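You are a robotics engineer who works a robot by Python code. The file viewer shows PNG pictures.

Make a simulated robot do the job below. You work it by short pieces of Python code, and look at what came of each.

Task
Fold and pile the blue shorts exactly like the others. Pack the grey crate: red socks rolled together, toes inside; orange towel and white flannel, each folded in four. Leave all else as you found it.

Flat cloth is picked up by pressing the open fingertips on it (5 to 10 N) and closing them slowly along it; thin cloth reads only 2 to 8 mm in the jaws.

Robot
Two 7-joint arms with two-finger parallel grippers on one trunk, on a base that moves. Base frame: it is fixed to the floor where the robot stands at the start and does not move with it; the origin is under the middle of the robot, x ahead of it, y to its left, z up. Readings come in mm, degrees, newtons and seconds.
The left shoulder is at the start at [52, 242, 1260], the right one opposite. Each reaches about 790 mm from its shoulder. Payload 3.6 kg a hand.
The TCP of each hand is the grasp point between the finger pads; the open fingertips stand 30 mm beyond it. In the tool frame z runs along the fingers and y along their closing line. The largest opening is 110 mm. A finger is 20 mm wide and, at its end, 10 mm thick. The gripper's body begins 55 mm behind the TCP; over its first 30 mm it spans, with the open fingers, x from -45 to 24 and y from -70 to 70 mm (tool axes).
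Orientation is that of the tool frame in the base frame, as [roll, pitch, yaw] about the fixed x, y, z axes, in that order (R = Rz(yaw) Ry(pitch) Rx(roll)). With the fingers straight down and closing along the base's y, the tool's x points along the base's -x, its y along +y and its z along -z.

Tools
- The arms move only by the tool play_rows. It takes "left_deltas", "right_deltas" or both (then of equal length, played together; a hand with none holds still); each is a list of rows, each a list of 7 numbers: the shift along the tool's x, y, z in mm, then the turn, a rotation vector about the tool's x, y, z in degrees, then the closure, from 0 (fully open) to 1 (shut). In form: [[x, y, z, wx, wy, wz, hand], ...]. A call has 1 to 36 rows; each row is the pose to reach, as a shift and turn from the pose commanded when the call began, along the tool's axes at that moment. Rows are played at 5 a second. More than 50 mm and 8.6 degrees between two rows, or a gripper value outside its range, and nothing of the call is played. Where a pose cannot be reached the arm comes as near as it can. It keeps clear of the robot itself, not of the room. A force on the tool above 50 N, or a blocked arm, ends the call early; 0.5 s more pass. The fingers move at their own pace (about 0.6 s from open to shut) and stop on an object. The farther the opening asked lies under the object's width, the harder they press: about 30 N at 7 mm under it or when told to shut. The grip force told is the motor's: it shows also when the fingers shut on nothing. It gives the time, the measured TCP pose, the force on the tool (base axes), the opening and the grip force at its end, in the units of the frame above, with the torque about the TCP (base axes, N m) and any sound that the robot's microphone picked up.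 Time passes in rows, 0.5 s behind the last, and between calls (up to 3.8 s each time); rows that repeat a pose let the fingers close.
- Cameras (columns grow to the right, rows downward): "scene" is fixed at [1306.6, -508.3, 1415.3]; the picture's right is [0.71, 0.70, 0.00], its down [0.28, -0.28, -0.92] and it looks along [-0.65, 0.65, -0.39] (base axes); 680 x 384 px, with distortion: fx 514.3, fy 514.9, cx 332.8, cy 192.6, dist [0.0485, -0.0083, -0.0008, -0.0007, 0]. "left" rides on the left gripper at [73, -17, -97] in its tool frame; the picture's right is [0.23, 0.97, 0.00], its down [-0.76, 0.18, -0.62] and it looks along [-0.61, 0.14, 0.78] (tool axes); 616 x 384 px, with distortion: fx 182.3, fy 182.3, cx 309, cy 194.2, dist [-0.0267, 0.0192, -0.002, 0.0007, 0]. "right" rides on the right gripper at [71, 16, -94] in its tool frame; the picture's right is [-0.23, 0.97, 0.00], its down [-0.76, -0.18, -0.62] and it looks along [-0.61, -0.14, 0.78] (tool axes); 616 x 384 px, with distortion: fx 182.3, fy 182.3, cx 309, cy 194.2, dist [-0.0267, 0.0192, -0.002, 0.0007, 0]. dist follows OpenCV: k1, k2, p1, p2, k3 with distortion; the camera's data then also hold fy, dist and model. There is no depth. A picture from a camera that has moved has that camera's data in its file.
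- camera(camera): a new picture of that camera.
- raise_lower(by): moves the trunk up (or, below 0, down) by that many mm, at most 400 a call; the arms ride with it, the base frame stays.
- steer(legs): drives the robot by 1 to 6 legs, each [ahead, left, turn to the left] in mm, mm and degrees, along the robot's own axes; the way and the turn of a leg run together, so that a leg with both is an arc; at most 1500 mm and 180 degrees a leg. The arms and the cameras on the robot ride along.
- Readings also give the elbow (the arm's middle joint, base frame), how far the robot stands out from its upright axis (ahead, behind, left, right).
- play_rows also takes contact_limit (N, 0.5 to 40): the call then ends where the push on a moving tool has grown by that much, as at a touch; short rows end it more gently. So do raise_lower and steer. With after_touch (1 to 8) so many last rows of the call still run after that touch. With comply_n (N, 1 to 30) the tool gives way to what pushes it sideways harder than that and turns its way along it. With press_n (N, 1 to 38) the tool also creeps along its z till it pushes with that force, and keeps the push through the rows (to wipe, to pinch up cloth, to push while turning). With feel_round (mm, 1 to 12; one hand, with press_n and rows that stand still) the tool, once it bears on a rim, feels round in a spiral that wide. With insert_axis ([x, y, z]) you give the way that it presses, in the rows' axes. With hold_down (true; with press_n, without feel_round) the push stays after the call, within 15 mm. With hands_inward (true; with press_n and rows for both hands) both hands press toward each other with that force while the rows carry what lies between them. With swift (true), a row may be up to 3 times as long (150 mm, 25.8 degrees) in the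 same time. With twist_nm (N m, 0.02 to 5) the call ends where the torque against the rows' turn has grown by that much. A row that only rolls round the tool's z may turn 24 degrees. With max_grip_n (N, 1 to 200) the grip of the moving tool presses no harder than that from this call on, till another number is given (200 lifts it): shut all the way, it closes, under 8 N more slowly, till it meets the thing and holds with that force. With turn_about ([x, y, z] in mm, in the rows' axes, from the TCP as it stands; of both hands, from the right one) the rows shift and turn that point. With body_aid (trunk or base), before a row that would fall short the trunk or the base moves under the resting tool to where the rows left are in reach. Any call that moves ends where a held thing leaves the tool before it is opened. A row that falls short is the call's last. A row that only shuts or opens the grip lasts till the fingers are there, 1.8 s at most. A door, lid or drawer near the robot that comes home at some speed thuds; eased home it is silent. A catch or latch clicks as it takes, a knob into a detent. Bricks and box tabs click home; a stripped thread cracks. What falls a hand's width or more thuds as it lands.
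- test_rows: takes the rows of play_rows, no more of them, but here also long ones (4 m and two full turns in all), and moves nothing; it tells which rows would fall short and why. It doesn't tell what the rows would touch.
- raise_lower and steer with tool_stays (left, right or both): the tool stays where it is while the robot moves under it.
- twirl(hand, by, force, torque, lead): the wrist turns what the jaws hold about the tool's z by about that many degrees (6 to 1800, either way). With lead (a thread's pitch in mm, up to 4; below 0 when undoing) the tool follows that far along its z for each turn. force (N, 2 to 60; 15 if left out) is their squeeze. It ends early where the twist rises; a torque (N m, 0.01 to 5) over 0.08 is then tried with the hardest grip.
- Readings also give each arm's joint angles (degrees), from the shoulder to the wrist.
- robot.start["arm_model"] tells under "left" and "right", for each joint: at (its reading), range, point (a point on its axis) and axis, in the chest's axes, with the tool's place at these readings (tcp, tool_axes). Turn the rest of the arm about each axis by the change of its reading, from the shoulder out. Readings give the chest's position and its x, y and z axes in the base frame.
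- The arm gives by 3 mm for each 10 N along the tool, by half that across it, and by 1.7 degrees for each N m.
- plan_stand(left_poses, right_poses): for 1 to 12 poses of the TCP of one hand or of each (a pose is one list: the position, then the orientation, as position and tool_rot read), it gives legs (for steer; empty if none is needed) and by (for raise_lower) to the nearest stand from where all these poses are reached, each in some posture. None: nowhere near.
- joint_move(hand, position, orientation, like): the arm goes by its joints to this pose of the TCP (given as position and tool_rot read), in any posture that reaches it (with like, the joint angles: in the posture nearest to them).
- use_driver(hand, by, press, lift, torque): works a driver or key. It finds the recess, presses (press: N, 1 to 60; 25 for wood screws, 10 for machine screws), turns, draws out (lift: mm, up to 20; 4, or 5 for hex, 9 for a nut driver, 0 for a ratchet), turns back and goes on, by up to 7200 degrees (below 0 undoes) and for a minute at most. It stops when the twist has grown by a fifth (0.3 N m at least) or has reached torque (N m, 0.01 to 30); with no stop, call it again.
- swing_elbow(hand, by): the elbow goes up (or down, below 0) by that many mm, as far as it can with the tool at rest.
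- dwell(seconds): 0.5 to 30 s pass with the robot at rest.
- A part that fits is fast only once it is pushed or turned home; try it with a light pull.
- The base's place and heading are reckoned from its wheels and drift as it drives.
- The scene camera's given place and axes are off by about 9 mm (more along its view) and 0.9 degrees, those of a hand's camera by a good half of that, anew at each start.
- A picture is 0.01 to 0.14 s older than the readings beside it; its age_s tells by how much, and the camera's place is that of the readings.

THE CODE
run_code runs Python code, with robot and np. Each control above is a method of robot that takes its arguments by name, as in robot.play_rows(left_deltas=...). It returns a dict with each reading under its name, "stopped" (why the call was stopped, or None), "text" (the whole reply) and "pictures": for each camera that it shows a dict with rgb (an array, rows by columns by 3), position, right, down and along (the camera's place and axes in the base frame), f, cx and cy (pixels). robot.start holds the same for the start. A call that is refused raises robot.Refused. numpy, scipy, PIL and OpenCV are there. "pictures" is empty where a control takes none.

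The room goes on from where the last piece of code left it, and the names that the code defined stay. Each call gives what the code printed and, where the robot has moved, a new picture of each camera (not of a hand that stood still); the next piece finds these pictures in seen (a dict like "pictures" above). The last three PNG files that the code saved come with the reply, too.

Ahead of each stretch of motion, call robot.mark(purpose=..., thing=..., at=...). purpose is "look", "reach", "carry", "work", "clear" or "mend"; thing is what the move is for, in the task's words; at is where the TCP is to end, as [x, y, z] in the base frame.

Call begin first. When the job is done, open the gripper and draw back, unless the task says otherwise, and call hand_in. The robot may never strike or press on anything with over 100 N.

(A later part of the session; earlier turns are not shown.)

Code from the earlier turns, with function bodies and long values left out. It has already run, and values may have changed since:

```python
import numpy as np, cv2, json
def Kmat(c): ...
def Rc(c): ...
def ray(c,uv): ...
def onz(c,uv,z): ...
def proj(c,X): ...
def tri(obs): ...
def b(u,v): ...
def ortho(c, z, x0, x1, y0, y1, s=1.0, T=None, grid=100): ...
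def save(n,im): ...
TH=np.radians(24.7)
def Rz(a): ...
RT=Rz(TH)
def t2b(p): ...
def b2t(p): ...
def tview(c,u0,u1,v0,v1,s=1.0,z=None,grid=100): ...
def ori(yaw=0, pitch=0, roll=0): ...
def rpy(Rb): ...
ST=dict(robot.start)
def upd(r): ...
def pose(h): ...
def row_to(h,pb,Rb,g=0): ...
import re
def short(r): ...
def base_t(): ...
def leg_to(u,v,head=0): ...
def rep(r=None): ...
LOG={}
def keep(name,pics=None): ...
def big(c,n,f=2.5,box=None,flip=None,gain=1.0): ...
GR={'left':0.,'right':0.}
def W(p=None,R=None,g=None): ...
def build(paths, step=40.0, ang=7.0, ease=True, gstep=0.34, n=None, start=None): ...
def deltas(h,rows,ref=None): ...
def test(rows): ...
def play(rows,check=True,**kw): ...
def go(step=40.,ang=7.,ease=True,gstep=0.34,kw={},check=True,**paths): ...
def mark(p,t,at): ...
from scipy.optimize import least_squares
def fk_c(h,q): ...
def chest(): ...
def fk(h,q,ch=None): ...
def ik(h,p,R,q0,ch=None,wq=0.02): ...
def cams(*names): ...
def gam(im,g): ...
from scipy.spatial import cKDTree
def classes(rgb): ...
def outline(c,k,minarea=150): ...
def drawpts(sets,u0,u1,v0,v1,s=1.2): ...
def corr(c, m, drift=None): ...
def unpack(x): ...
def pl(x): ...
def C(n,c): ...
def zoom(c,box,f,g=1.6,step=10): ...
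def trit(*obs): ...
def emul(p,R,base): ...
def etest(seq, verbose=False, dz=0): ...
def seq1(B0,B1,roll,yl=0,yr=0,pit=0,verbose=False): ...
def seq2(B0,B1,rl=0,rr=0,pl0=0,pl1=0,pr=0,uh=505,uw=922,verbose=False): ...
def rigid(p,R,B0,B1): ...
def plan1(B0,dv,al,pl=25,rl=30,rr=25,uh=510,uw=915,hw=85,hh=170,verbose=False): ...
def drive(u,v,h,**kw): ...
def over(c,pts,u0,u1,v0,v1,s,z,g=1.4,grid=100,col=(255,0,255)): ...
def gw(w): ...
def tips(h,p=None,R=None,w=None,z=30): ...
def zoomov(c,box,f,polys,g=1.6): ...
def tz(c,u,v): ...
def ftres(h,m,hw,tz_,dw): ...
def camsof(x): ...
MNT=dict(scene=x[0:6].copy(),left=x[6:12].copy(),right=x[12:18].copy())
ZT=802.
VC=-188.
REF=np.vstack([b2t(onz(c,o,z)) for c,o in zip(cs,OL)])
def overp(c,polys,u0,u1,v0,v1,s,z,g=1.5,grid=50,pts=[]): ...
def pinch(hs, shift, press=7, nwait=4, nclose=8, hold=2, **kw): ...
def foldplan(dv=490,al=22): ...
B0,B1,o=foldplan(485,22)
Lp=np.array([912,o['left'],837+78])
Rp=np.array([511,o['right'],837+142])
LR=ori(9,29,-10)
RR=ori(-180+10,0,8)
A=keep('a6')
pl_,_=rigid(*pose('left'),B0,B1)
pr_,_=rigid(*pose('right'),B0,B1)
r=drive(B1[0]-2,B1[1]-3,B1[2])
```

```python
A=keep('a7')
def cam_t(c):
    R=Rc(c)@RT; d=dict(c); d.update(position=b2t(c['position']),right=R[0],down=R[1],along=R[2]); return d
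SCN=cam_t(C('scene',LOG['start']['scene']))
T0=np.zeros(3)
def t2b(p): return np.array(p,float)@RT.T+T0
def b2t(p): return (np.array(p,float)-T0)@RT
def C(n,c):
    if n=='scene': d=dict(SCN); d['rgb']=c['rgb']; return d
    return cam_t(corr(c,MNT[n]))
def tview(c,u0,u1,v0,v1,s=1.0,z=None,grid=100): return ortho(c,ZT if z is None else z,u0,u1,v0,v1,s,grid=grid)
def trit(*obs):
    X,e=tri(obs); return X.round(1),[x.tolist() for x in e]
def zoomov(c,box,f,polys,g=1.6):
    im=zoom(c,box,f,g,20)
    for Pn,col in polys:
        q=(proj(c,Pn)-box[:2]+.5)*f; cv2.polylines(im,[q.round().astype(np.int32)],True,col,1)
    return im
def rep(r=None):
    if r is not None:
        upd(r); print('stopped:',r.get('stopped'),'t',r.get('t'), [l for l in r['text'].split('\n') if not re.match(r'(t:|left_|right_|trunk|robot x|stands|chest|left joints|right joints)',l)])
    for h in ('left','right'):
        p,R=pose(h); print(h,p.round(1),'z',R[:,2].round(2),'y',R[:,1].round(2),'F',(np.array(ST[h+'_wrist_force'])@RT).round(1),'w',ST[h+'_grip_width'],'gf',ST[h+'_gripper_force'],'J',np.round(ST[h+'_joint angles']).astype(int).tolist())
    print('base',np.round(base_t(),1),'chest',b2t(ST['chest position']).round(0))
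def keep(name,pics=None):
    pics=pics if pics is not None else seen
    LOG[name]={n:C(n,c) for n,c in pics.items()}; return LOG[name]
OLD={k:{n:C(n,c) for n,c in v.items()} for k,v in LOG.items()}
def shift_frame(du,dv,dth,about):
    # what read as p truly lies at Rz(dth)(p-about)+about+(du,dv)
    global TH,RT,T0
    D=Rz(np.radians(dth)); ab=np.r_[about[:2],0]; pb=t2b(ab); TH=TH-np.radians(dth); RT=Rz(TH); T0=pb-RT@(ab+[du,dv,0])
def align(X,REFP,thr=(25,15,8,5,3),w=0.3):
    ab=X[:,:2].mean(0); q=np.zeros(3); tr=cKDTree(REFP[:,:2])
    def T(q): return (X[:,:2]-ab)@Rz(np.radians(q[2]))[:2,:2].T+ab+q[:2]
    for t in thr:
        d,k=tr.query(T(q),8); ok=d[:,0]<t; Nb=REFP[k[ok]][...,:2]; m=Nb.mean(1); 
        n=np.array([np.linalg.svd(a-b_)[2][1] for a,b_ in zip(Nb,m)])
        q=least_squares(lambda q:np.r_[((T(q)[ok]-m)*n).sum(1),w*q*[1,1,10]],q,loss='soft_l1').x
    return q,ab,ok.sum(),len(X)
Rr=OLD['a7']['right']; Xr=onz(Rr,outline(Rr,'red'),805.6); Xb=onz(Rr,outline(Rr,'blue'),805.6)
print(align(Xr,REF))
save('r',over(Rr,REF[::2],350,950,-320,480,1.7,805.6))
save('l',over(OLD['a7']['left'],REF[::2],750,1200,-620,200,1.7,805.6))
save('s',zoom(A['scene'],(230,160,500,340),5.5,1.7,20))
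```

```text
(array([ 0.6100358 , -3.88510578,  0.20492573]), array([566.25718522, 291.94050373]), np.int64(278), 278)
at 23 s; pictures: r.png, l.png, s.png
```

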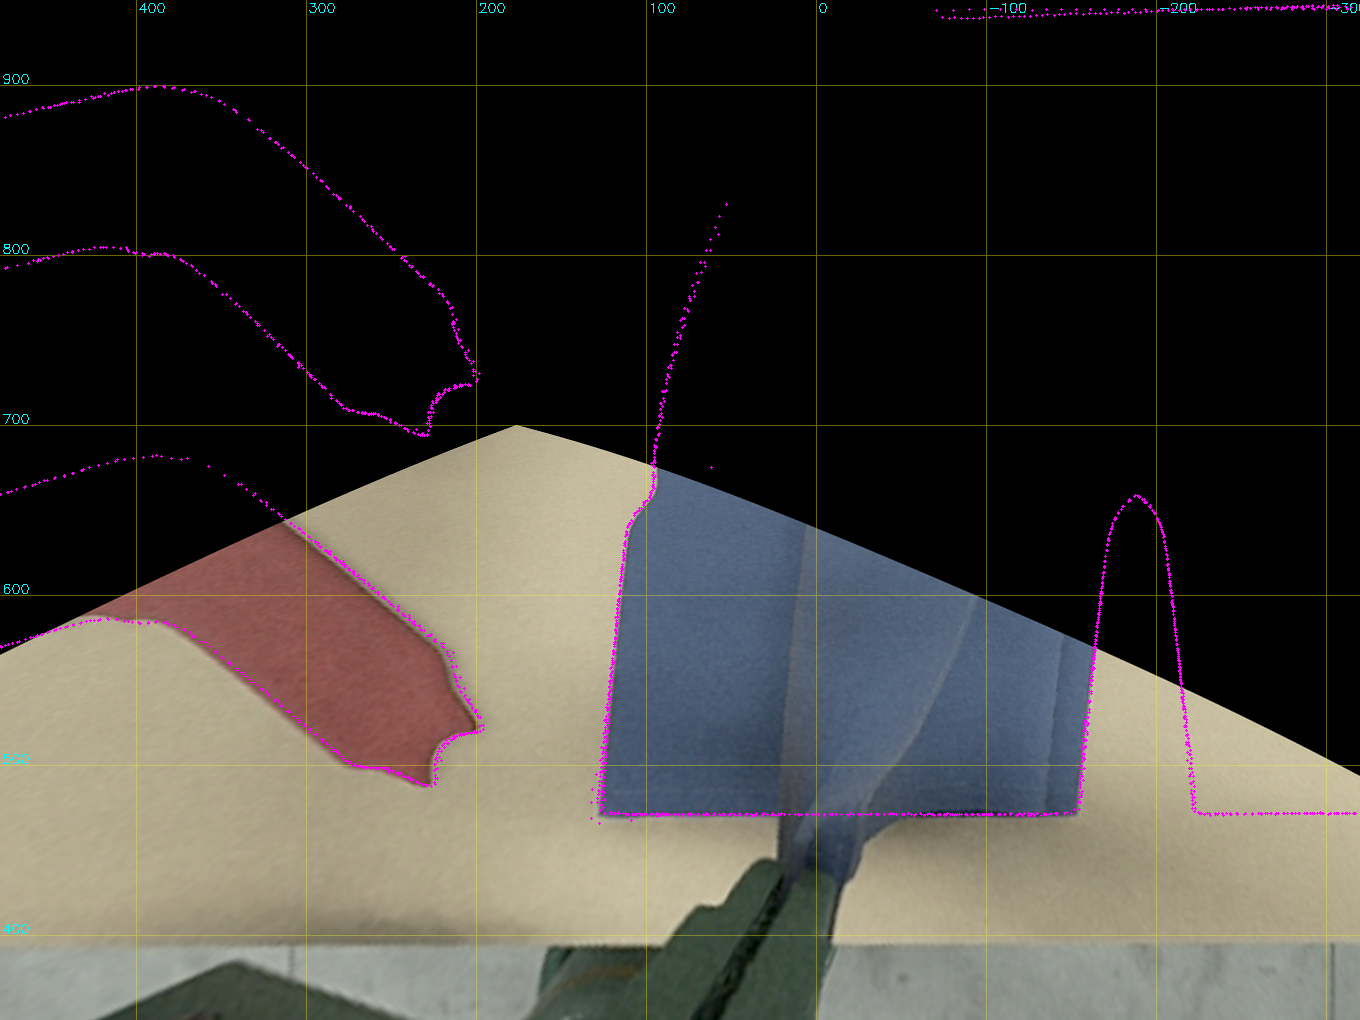

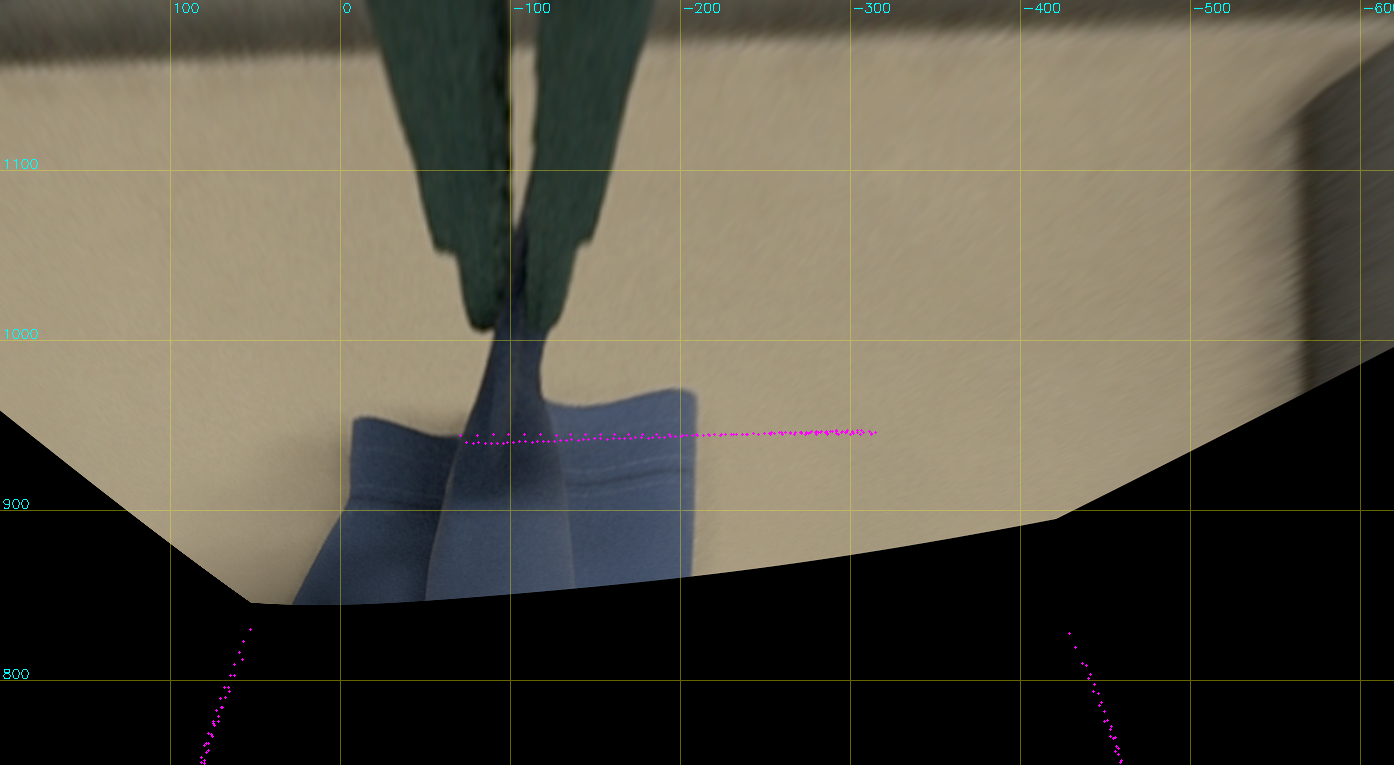

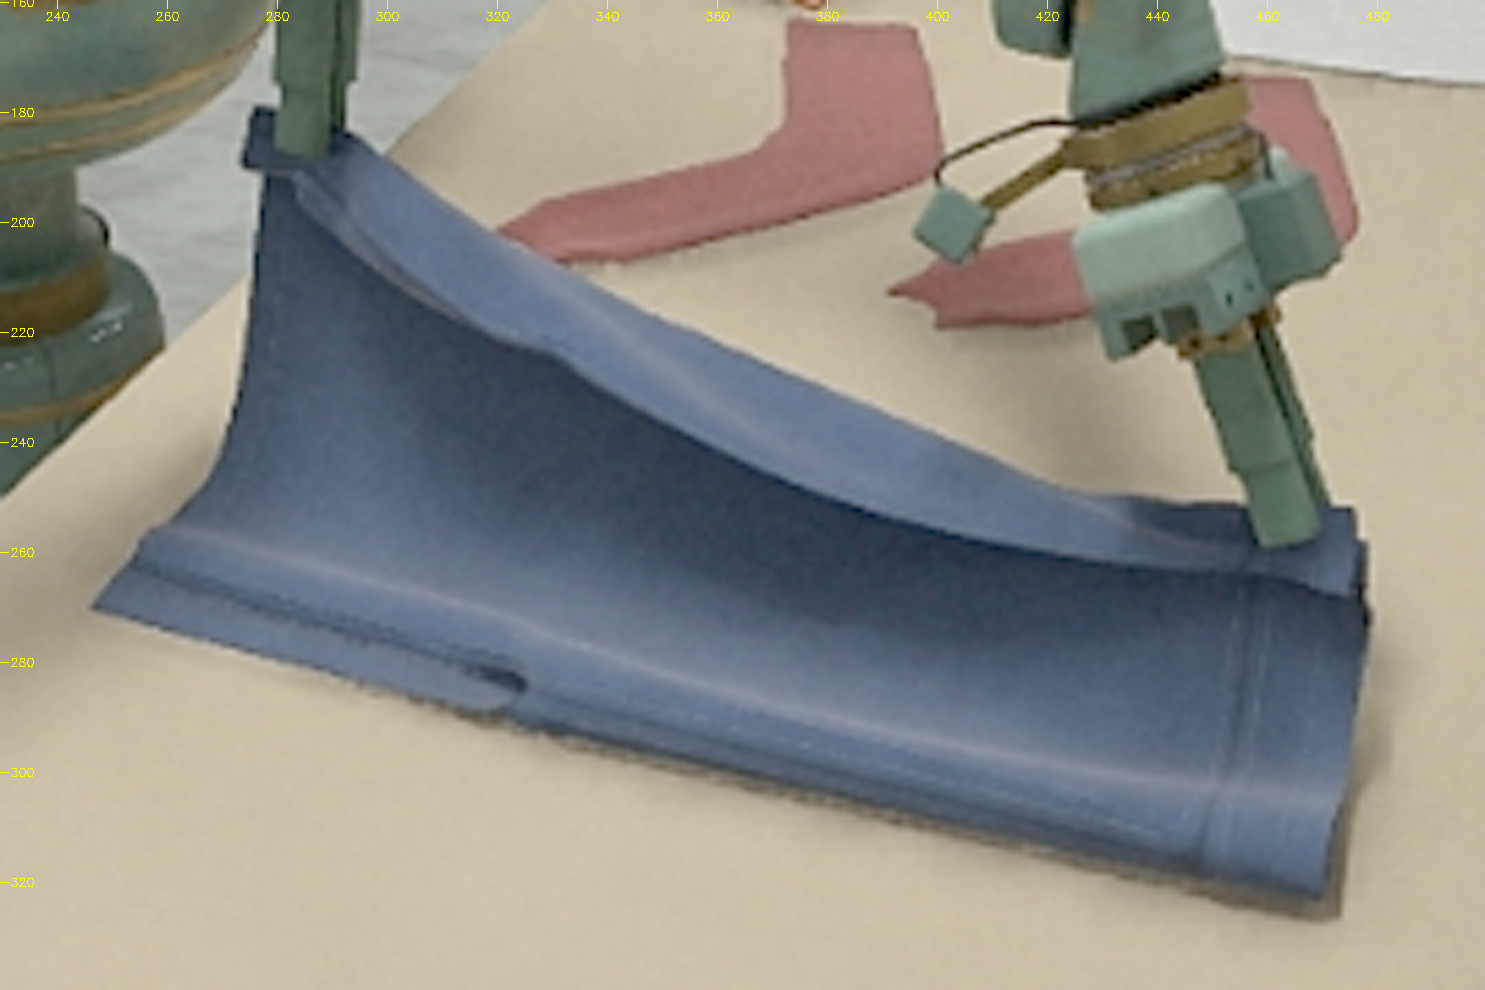

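```python
shift_frame(0.6,-2.5,0.1,[500,150]); A=keep('a7')
save('z',np.hstack([zoom(A['right'],(330,50,410,130),9,2.0,10),zoom(A['scene'],(235,225,315,305),9,1.8,10)]))
print(onz(A['scene'],[(247,270),(253.5,263),(315,289),(325,284),(469,323),(400,308)],805.6).round(0))
print(onz(A['right'],[(393,97),(379,100)],805.6).round(0))
```

```text
[[ 477. -156.  806.]
 [ 476. -125.  806.]
 [ 640. -172.  806.]
 [ 653. -148.  806.]
 [ 944. -174.  806.]
 [ 816. -174.  806.]]
[[ 470. -156.  806.]
 [ 475. -136.  806.]]
at 23 s; pictures: z.png
```

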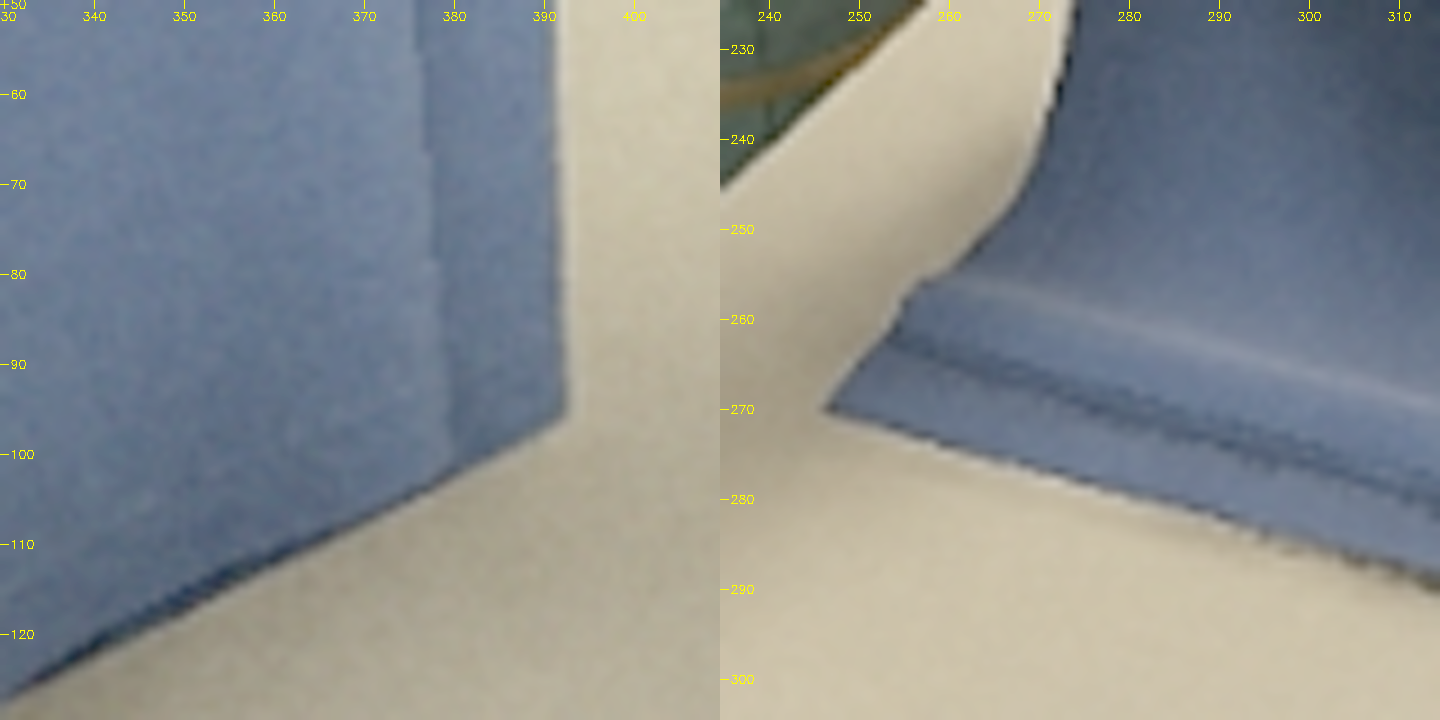

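```python
ZC=806.
def tipW(tip,R,g=None): return W(np.array(tip,float)-30*R[:,2],R,g)
def tip(h): p,R=pose(h); return p+30*R[:,2]
print(tip('left'),tip('right'))
UL=924.5; UR=505.
def fl(lat,h,roll,yaw=0,pit=30): return tipW([UL,VC+lat,ZC+5+h],ori(yaw,pit,-roll))
def fr(lat,h,roll,yaw=0): return tipW([UR,VC+lat,ZC+h],ori(-180+yaw,0,roll))
P1=dict(left=[fl(60,108,22,-10),fl(20,132,30,-8),fl(8,118,30,-6),fl(42,88,28,-4),fl(80,55,28,-2),fl(118,28,29),fl(146,9,30)],
        right=[fr(100,200,8,-8),fr(18,238,8,-5),fr(-5,213,8,-3),fr(62,160,12,-2),fr(132,98,16),fr(202,46,19),fr(250,10,22)])
rows=build(P1,step=36); print(len(rows['left']),test(rows))
```

```text
[918.10503645 -82.44947582 886.31312593] [500.24162588  -8.91527475 947.08544024]
17 every row is in reach
at 23 s; pictures: scene
```

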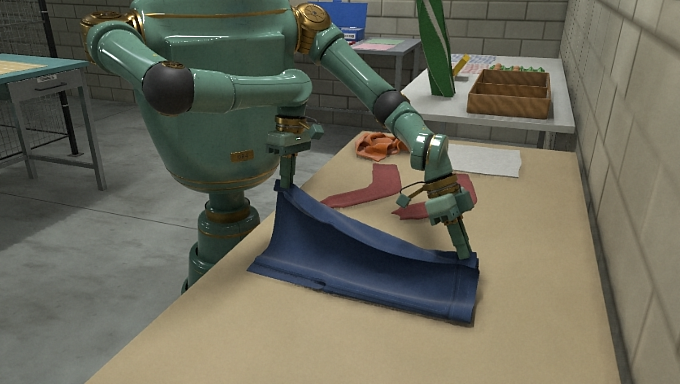

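```python
mark('mend','blue shorts',P1['right'][5][0])
r=go(step=24,left=P1['left'][:6],right=P1['right'][:6]); rep(r)
```

```text
stopped: None t 28.0 []
left [910.  -57.6 861.3] z [ 0.5  -0.42 -0.75] y [ 0.01  0.87 -0.49] F [-1.2 -0.1  0.2] w 6.7 gf 7.0 J [44, 27, -43, 67, 39, -56, 93]
right [505.1  23.9 880.5] z [-0.   -0.33 -0.95] y [ 0.   -0.95  0.33] F [ 0.5 -0.1 -0.1] w 3.2 gf 29.1 J [79, -16, -116, 92, -147, 108, 42]
base [242.4 142.9 -39.4] chest [ 265.  122. 1261.]
at 28 s; pictures: scene, right, left
```

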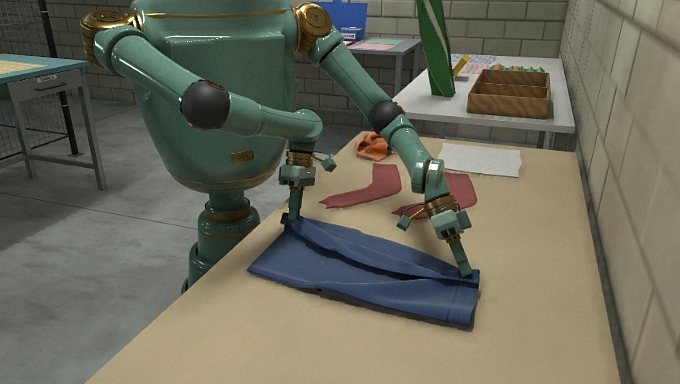

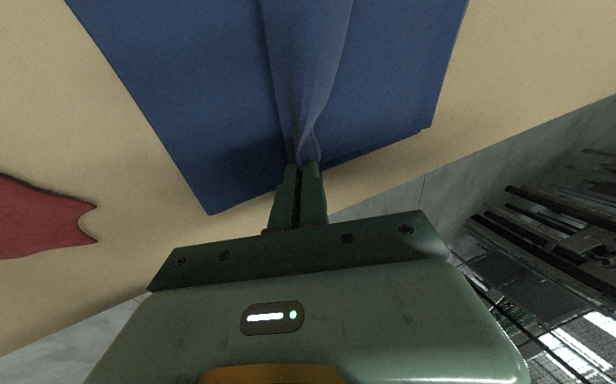

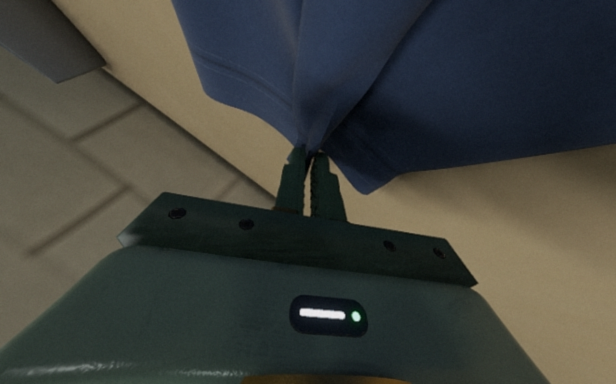

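```python
A=keep('a8')
save('r',over(A['right'],REF[::2],380,700,-260,260,2.6,808,1.7,50))
save('s',zoom(A['scene'],(230,190,500,340),5.5,1.7,20))
```

```text
at 28 s; pictures: r.png, s.png
```

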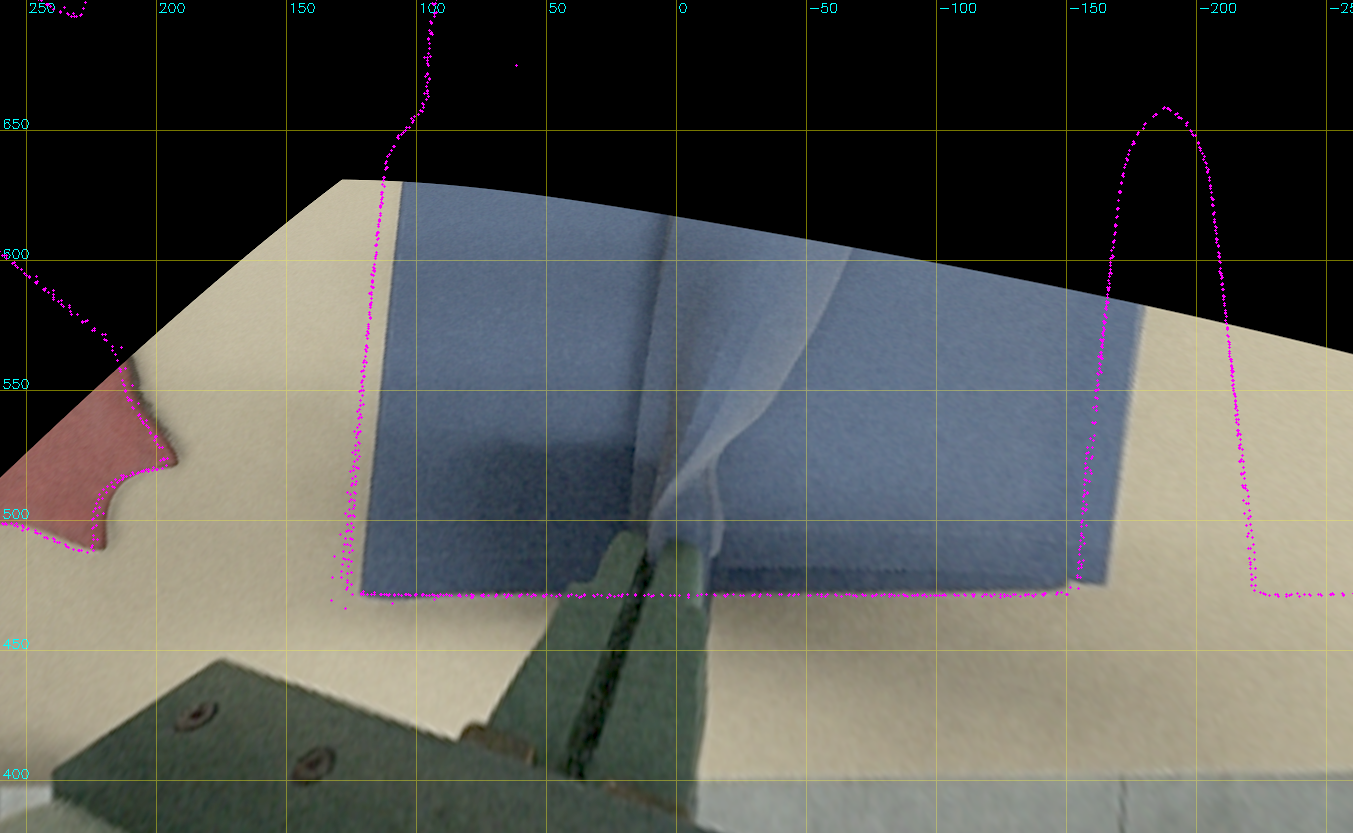

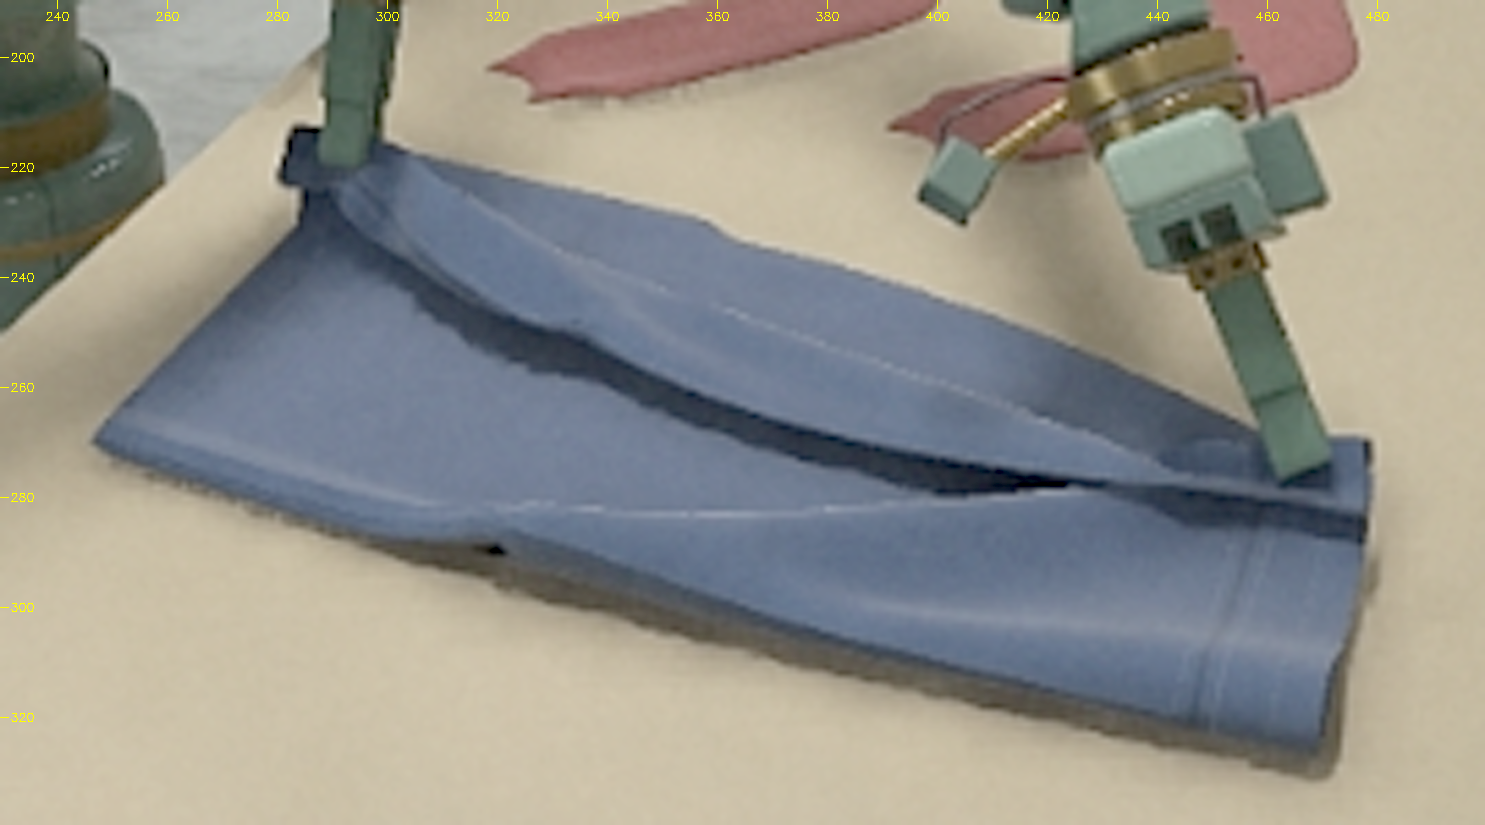

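```python
UR=500.
for rl,rr,yr in ((45,30,0),(50,35,0),(50,40,0),(50,45,0),(55,45,15),(55,45,-15)):
    P2=dict(left=[fl(135,17,(29+rl)/2),fl(147,9,rl,0,25),fl(190,22,rl,0,25)],right=[fr(228,27,(19+rr)/2),fr(251,11,rr,yr),fr(290,22,rr,yr)])
    print(rl,rr,yr,test(build(P2,step=20))[:330])
```

```text
45 30 0 right hand would fall short: row 3, 4, 5, 6, 7 (row 3: joint 2, 5 at its end (1 is at the shoulder); short by 4.0 mm and 1.0 degrees; no clear posture reaches the last pose from here; it does with the base -71.0 mm ahead and 71.0 to the left; it does with the tool turned by [27.0, 13.0, 0.0] degrees about the base axes; with bod
50 35 0 right hand would fall short: row 3, 4, 5, 6, 7, 8 (row 3: joint 2, 5 at its end (1 is at the shoulder); short by 5.0 mm and 1.0 degrees; no clear posture reaches the last pose from here; it does with the base -141.0 mm ahead and 141.0 to the left; it does with the tool turned by [27.0, 13.0, 0.0] degrees about the base axes; wit
50 40 0 right hand would fall short: row 3, 4, 5, 6, 7, 8 (row 3: joint 2, 5 at its end (1 is at the shoulder); short by 11.0 mm and 3.0 degrees; no clear posture reaches the last pose from here; it does with the base -141.0 mm ahead and 141.0 to the left; it does with the tool turned by [27.0, 13.0, 0.0] degrees about the base axes; wi
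50 45 0 right hand would fall short: row 3, 4, 5, 6, 7, 8 (row 3: joint 2, 5 at its end (1 is at the shoulder); short by 16.0 mm and 5.0 degrees; no clear posture reaches the last pose from here; it does with the base -141.0 mm ahead and 141.0 to the left; with body_aid the robot looks for a place from which the rows are in reach)
55 45 15 right hand would fall short: row 3, 4, 5, 6, 7, 8, 9 (row 3: joint 2, 5 at its end (1 is at the shoulder); short by 13.0 mm and 5.0 degrees; no clear posture reaches the last pose from here; it does with the base -141.0 mm ahead and 141.0 to the left; it does with the tool turned by [23.0, 19.0, 0.0] degrees about the base axes;
55 45 -15 right hand would fall short: row 3, 4, 5, 6, 7, 8, 9 (row 3: joint 2, 5 at its end (1 is at the shoulder); short by 13.0 mm and 5.0 degrees; no clear posture reaches the last pose from here; it does with the base -141.0 mm ahead and 141.0 to the left; with body_aid the robot looks for a place from which the rows are in reach)
at 28 s; pictures: scene
```

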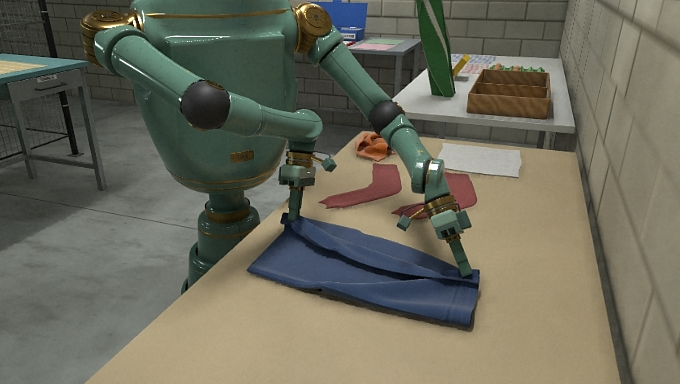

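```python
def fl(lat,h,roll,yaw=0,pit=30,g=None): return tipW([UL,VC+lat,ZC+5+h],ori(yaw,pit,-roll),g)
def fr(lat,h,roll,yaw=0,g=None): return tipW([UR,VC+lat,ZC+h],ori(-180+yaw,0,roll),g)
Pa=dict(left=[fl(135,16,28),fl(148,8,28)],right=[fr(230,24,18),fr(253,9,18)])
Pb=dict(left=[fl(152,12,28,g=gw(30)),fl(178,24,28,g=gw(44)),fl(195,60,24,-5,28,g=gw(46)),fl(190,130,15,-10,25)],right=[fr(256,12,17,g=gw(30)),fr(280,24,10,g=gw(44)),fr(295,60,4,g=gw(46)),fr(270,140,0,10)])
print(test(build({h:Pa[h]+Pb[h] for h in Pa},step=20)))
mark('work','blue shorts',Pa['right'][-1][0])
r=go(step=14,**Pa); rep(r)
A=keep('a9',cams('scene','left','right'))
save('r',over(A['right'],REF[::2],380,700,-260,260,2.6,808,1.7,50))
save('s',zoom(A['scene'],(230,190,500,340),5.5,1.7,20))
```

```text
every row is in reach
stopped: None t 29.7 []
left [908.6 -28.4 843.2] z [ 0.5  -0.41 -0.77] y [-0.    0.88 -0.47] F [-2.6 -0.4  2.6] w 6.8 gf 8.3 J [41, 30, -43, 69, 40, -55, 92]
right [500.7  74.  844. ] z [ 0.   -0.31 -0.95] y [-0.   -0.95  0.31] F [ 2.2 -1.7  2.7] w 3.2 gf 30.1 J [71, -24, -119, 83, -148, 106, 44]
base [242.4 142.9 -39.4] chest [ 264.  122. 1261.]
at 30 s; pictures: scene, right, left, r.png, s.png
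```

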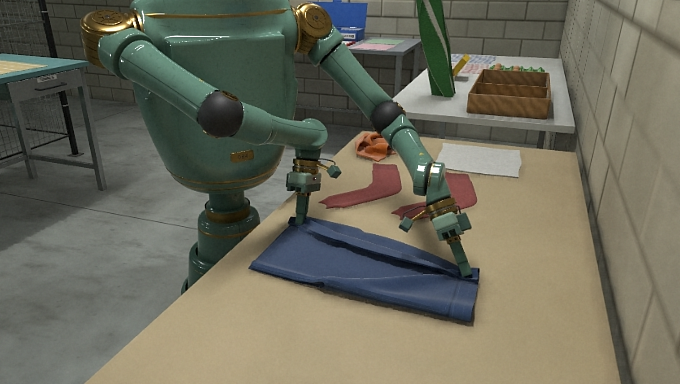

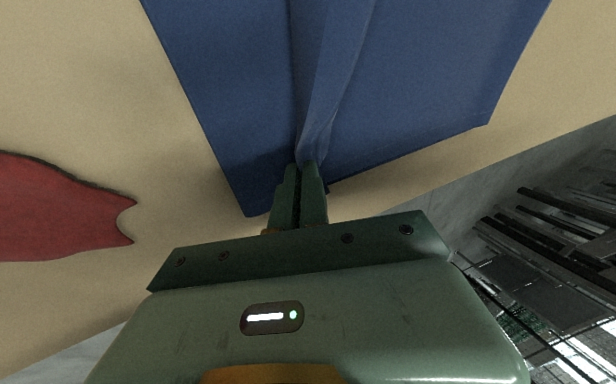

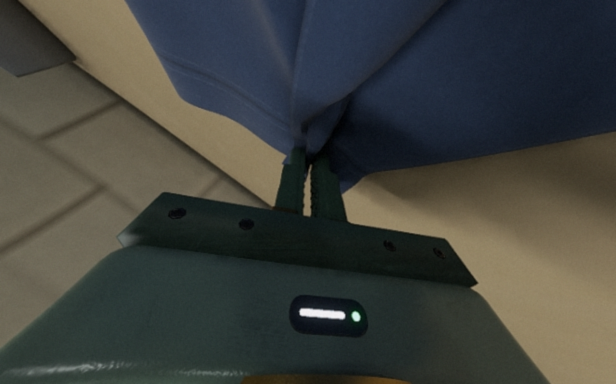

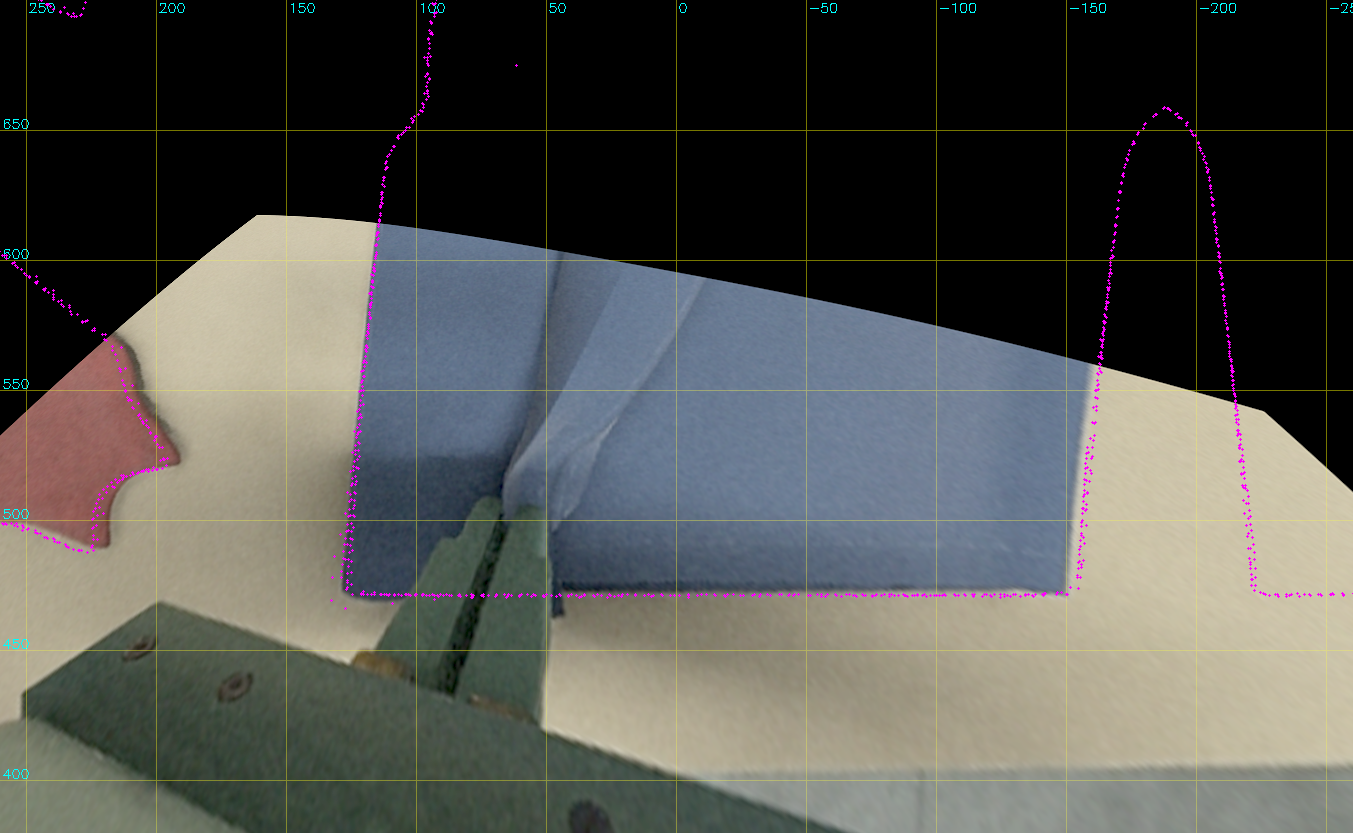

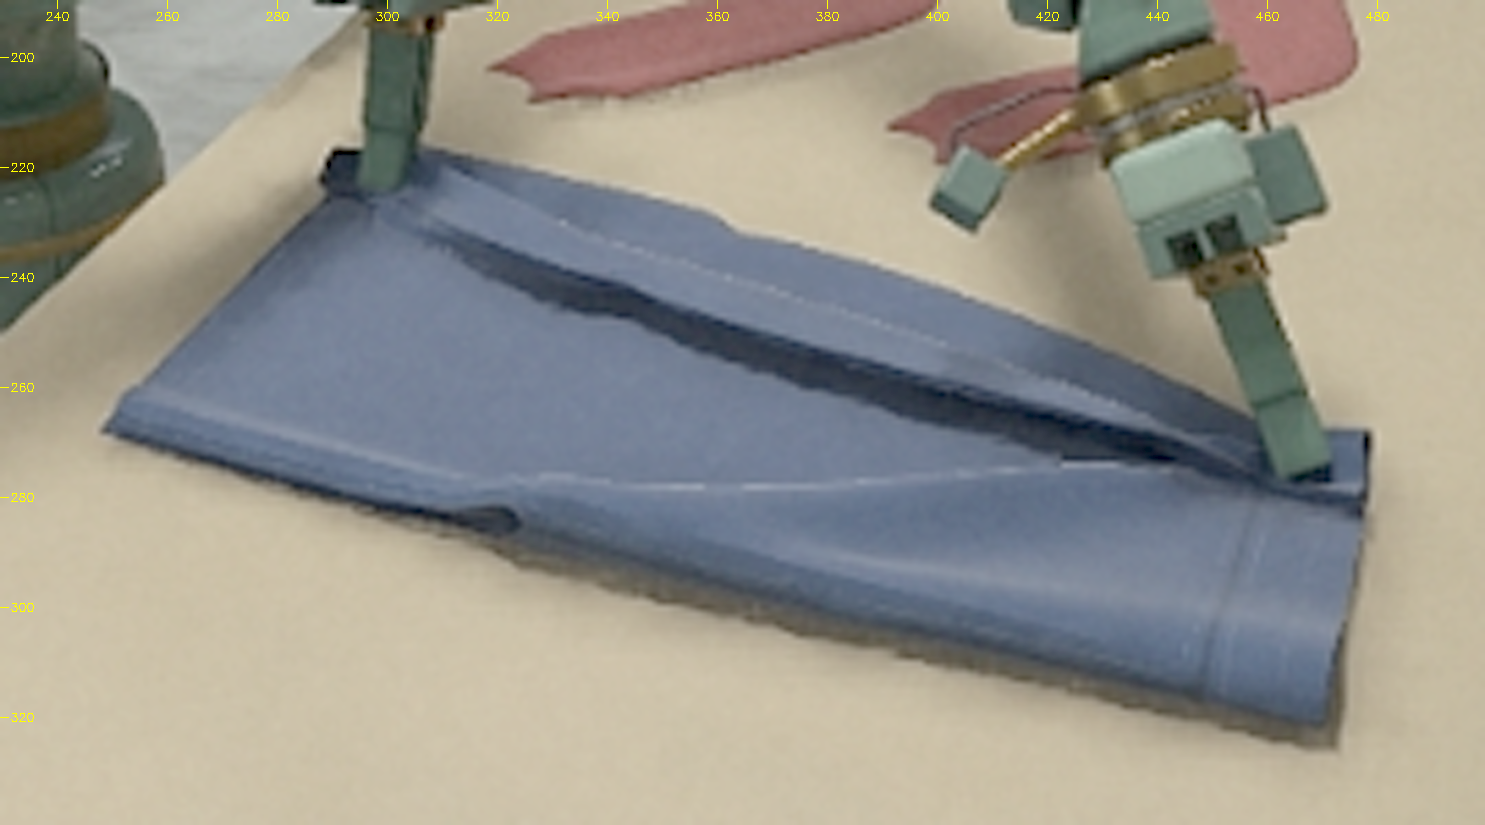

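```python
mark('clear','blue shorts',Pb['right'][-1][0])
r=go(step=20,gstep=0.15,**Pb); rep(r)
A=keep('a10',cams('scene','left','right'))
save('s',zoom(A['scene'],(230,190,500,340),5.5,1.7,20))
```

```text
stopped: None t 33.1 []
left [913.3  11.3 966.8] z [ 0.38 -0.29 -0.88] y [ 0.16  0.95 -0.25] F [-0.7 -0.   0.3] w 44.6 gf 0.0 J [51, 41, -43, 84, 69, -88, 86]
right [499.9  82.3 974.9] z [ 0. -0. -1.] y [ 0.18 -0.98  0.  ] F [0.5 0.3 0.1] w 44.3 gf 0.1 J [83, -12, -100, 104, -136, 104, 35]
base [242.4 142.9 -39.4] chest [ 265.  123. 1261.]
at 33 s; pictures: scene, right, left, s.png
```

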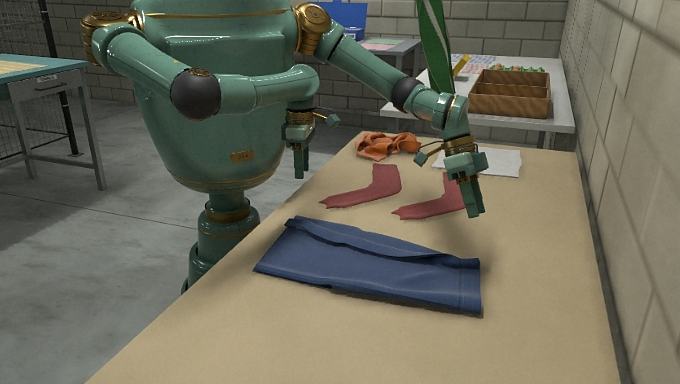

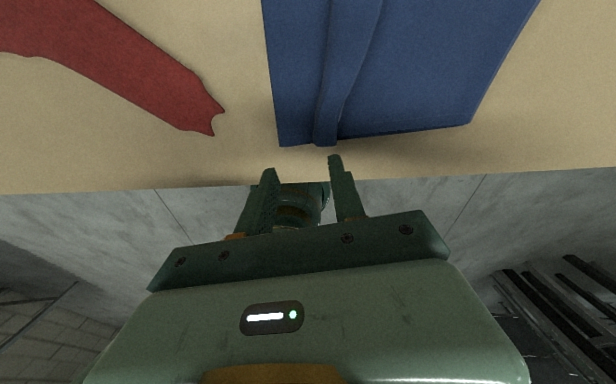

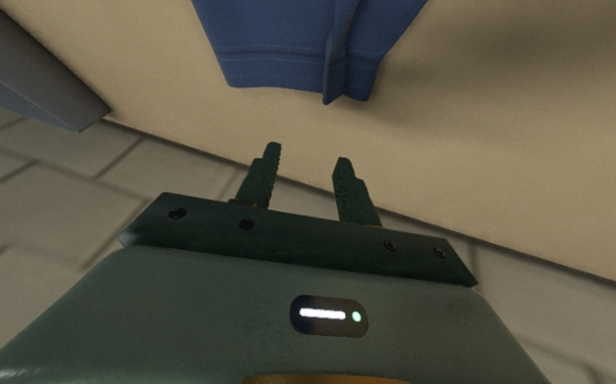

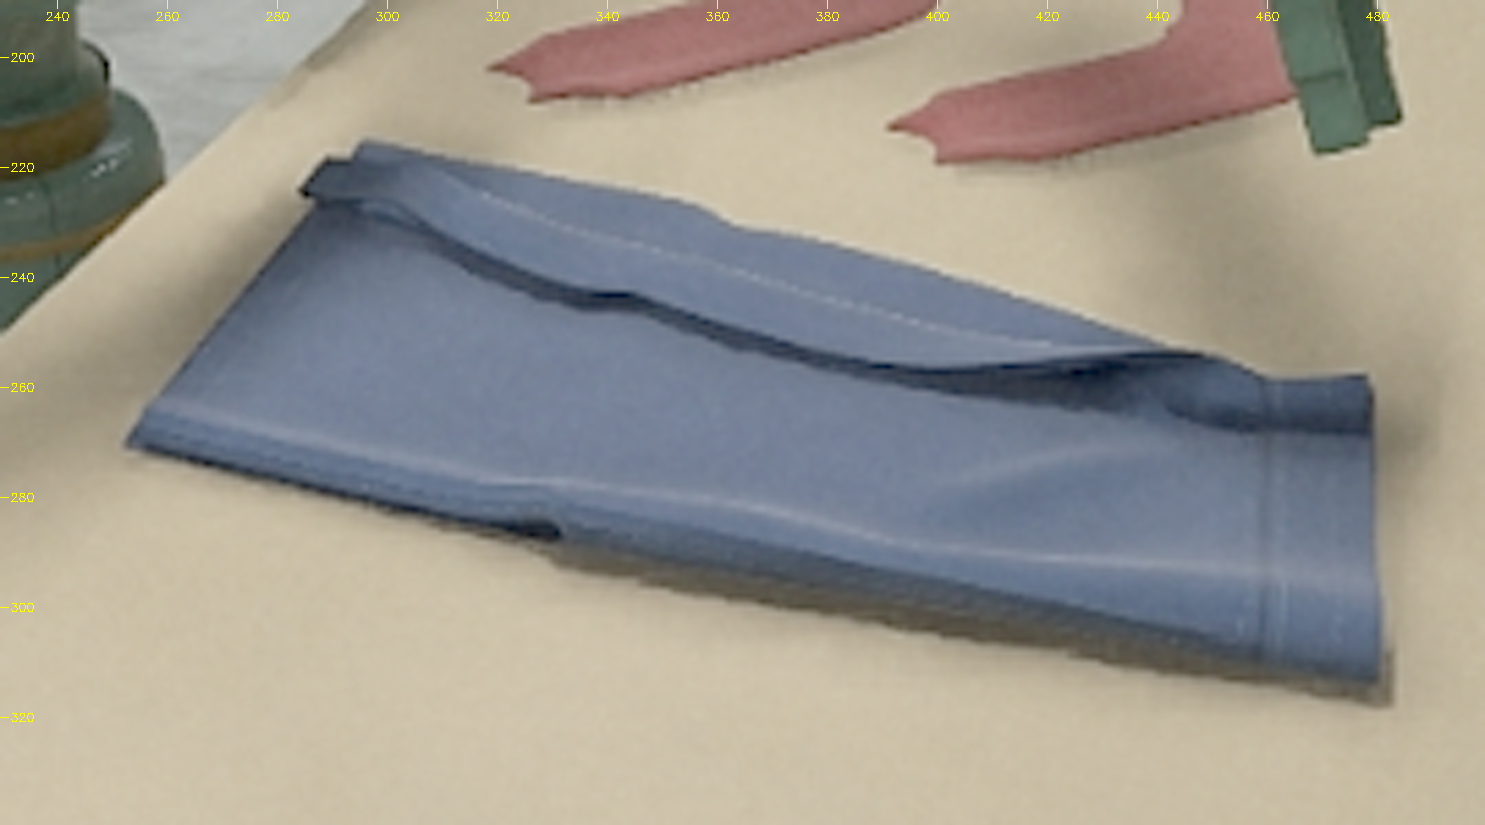

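```python
save('s',over(A['scene'],REF[::3],400,1020,-260,260,1.8,812,1.7,50))
save('r',np.hstack([over(A['right'],REF[::3],400,720,-220,200,1.8,812,1.7,50),over(A['left'],REF[::3],720,1040,-220,200,1.8,812,1.9,50)]))
```

```text
at 33 s; pictures: s.png, r.png
```

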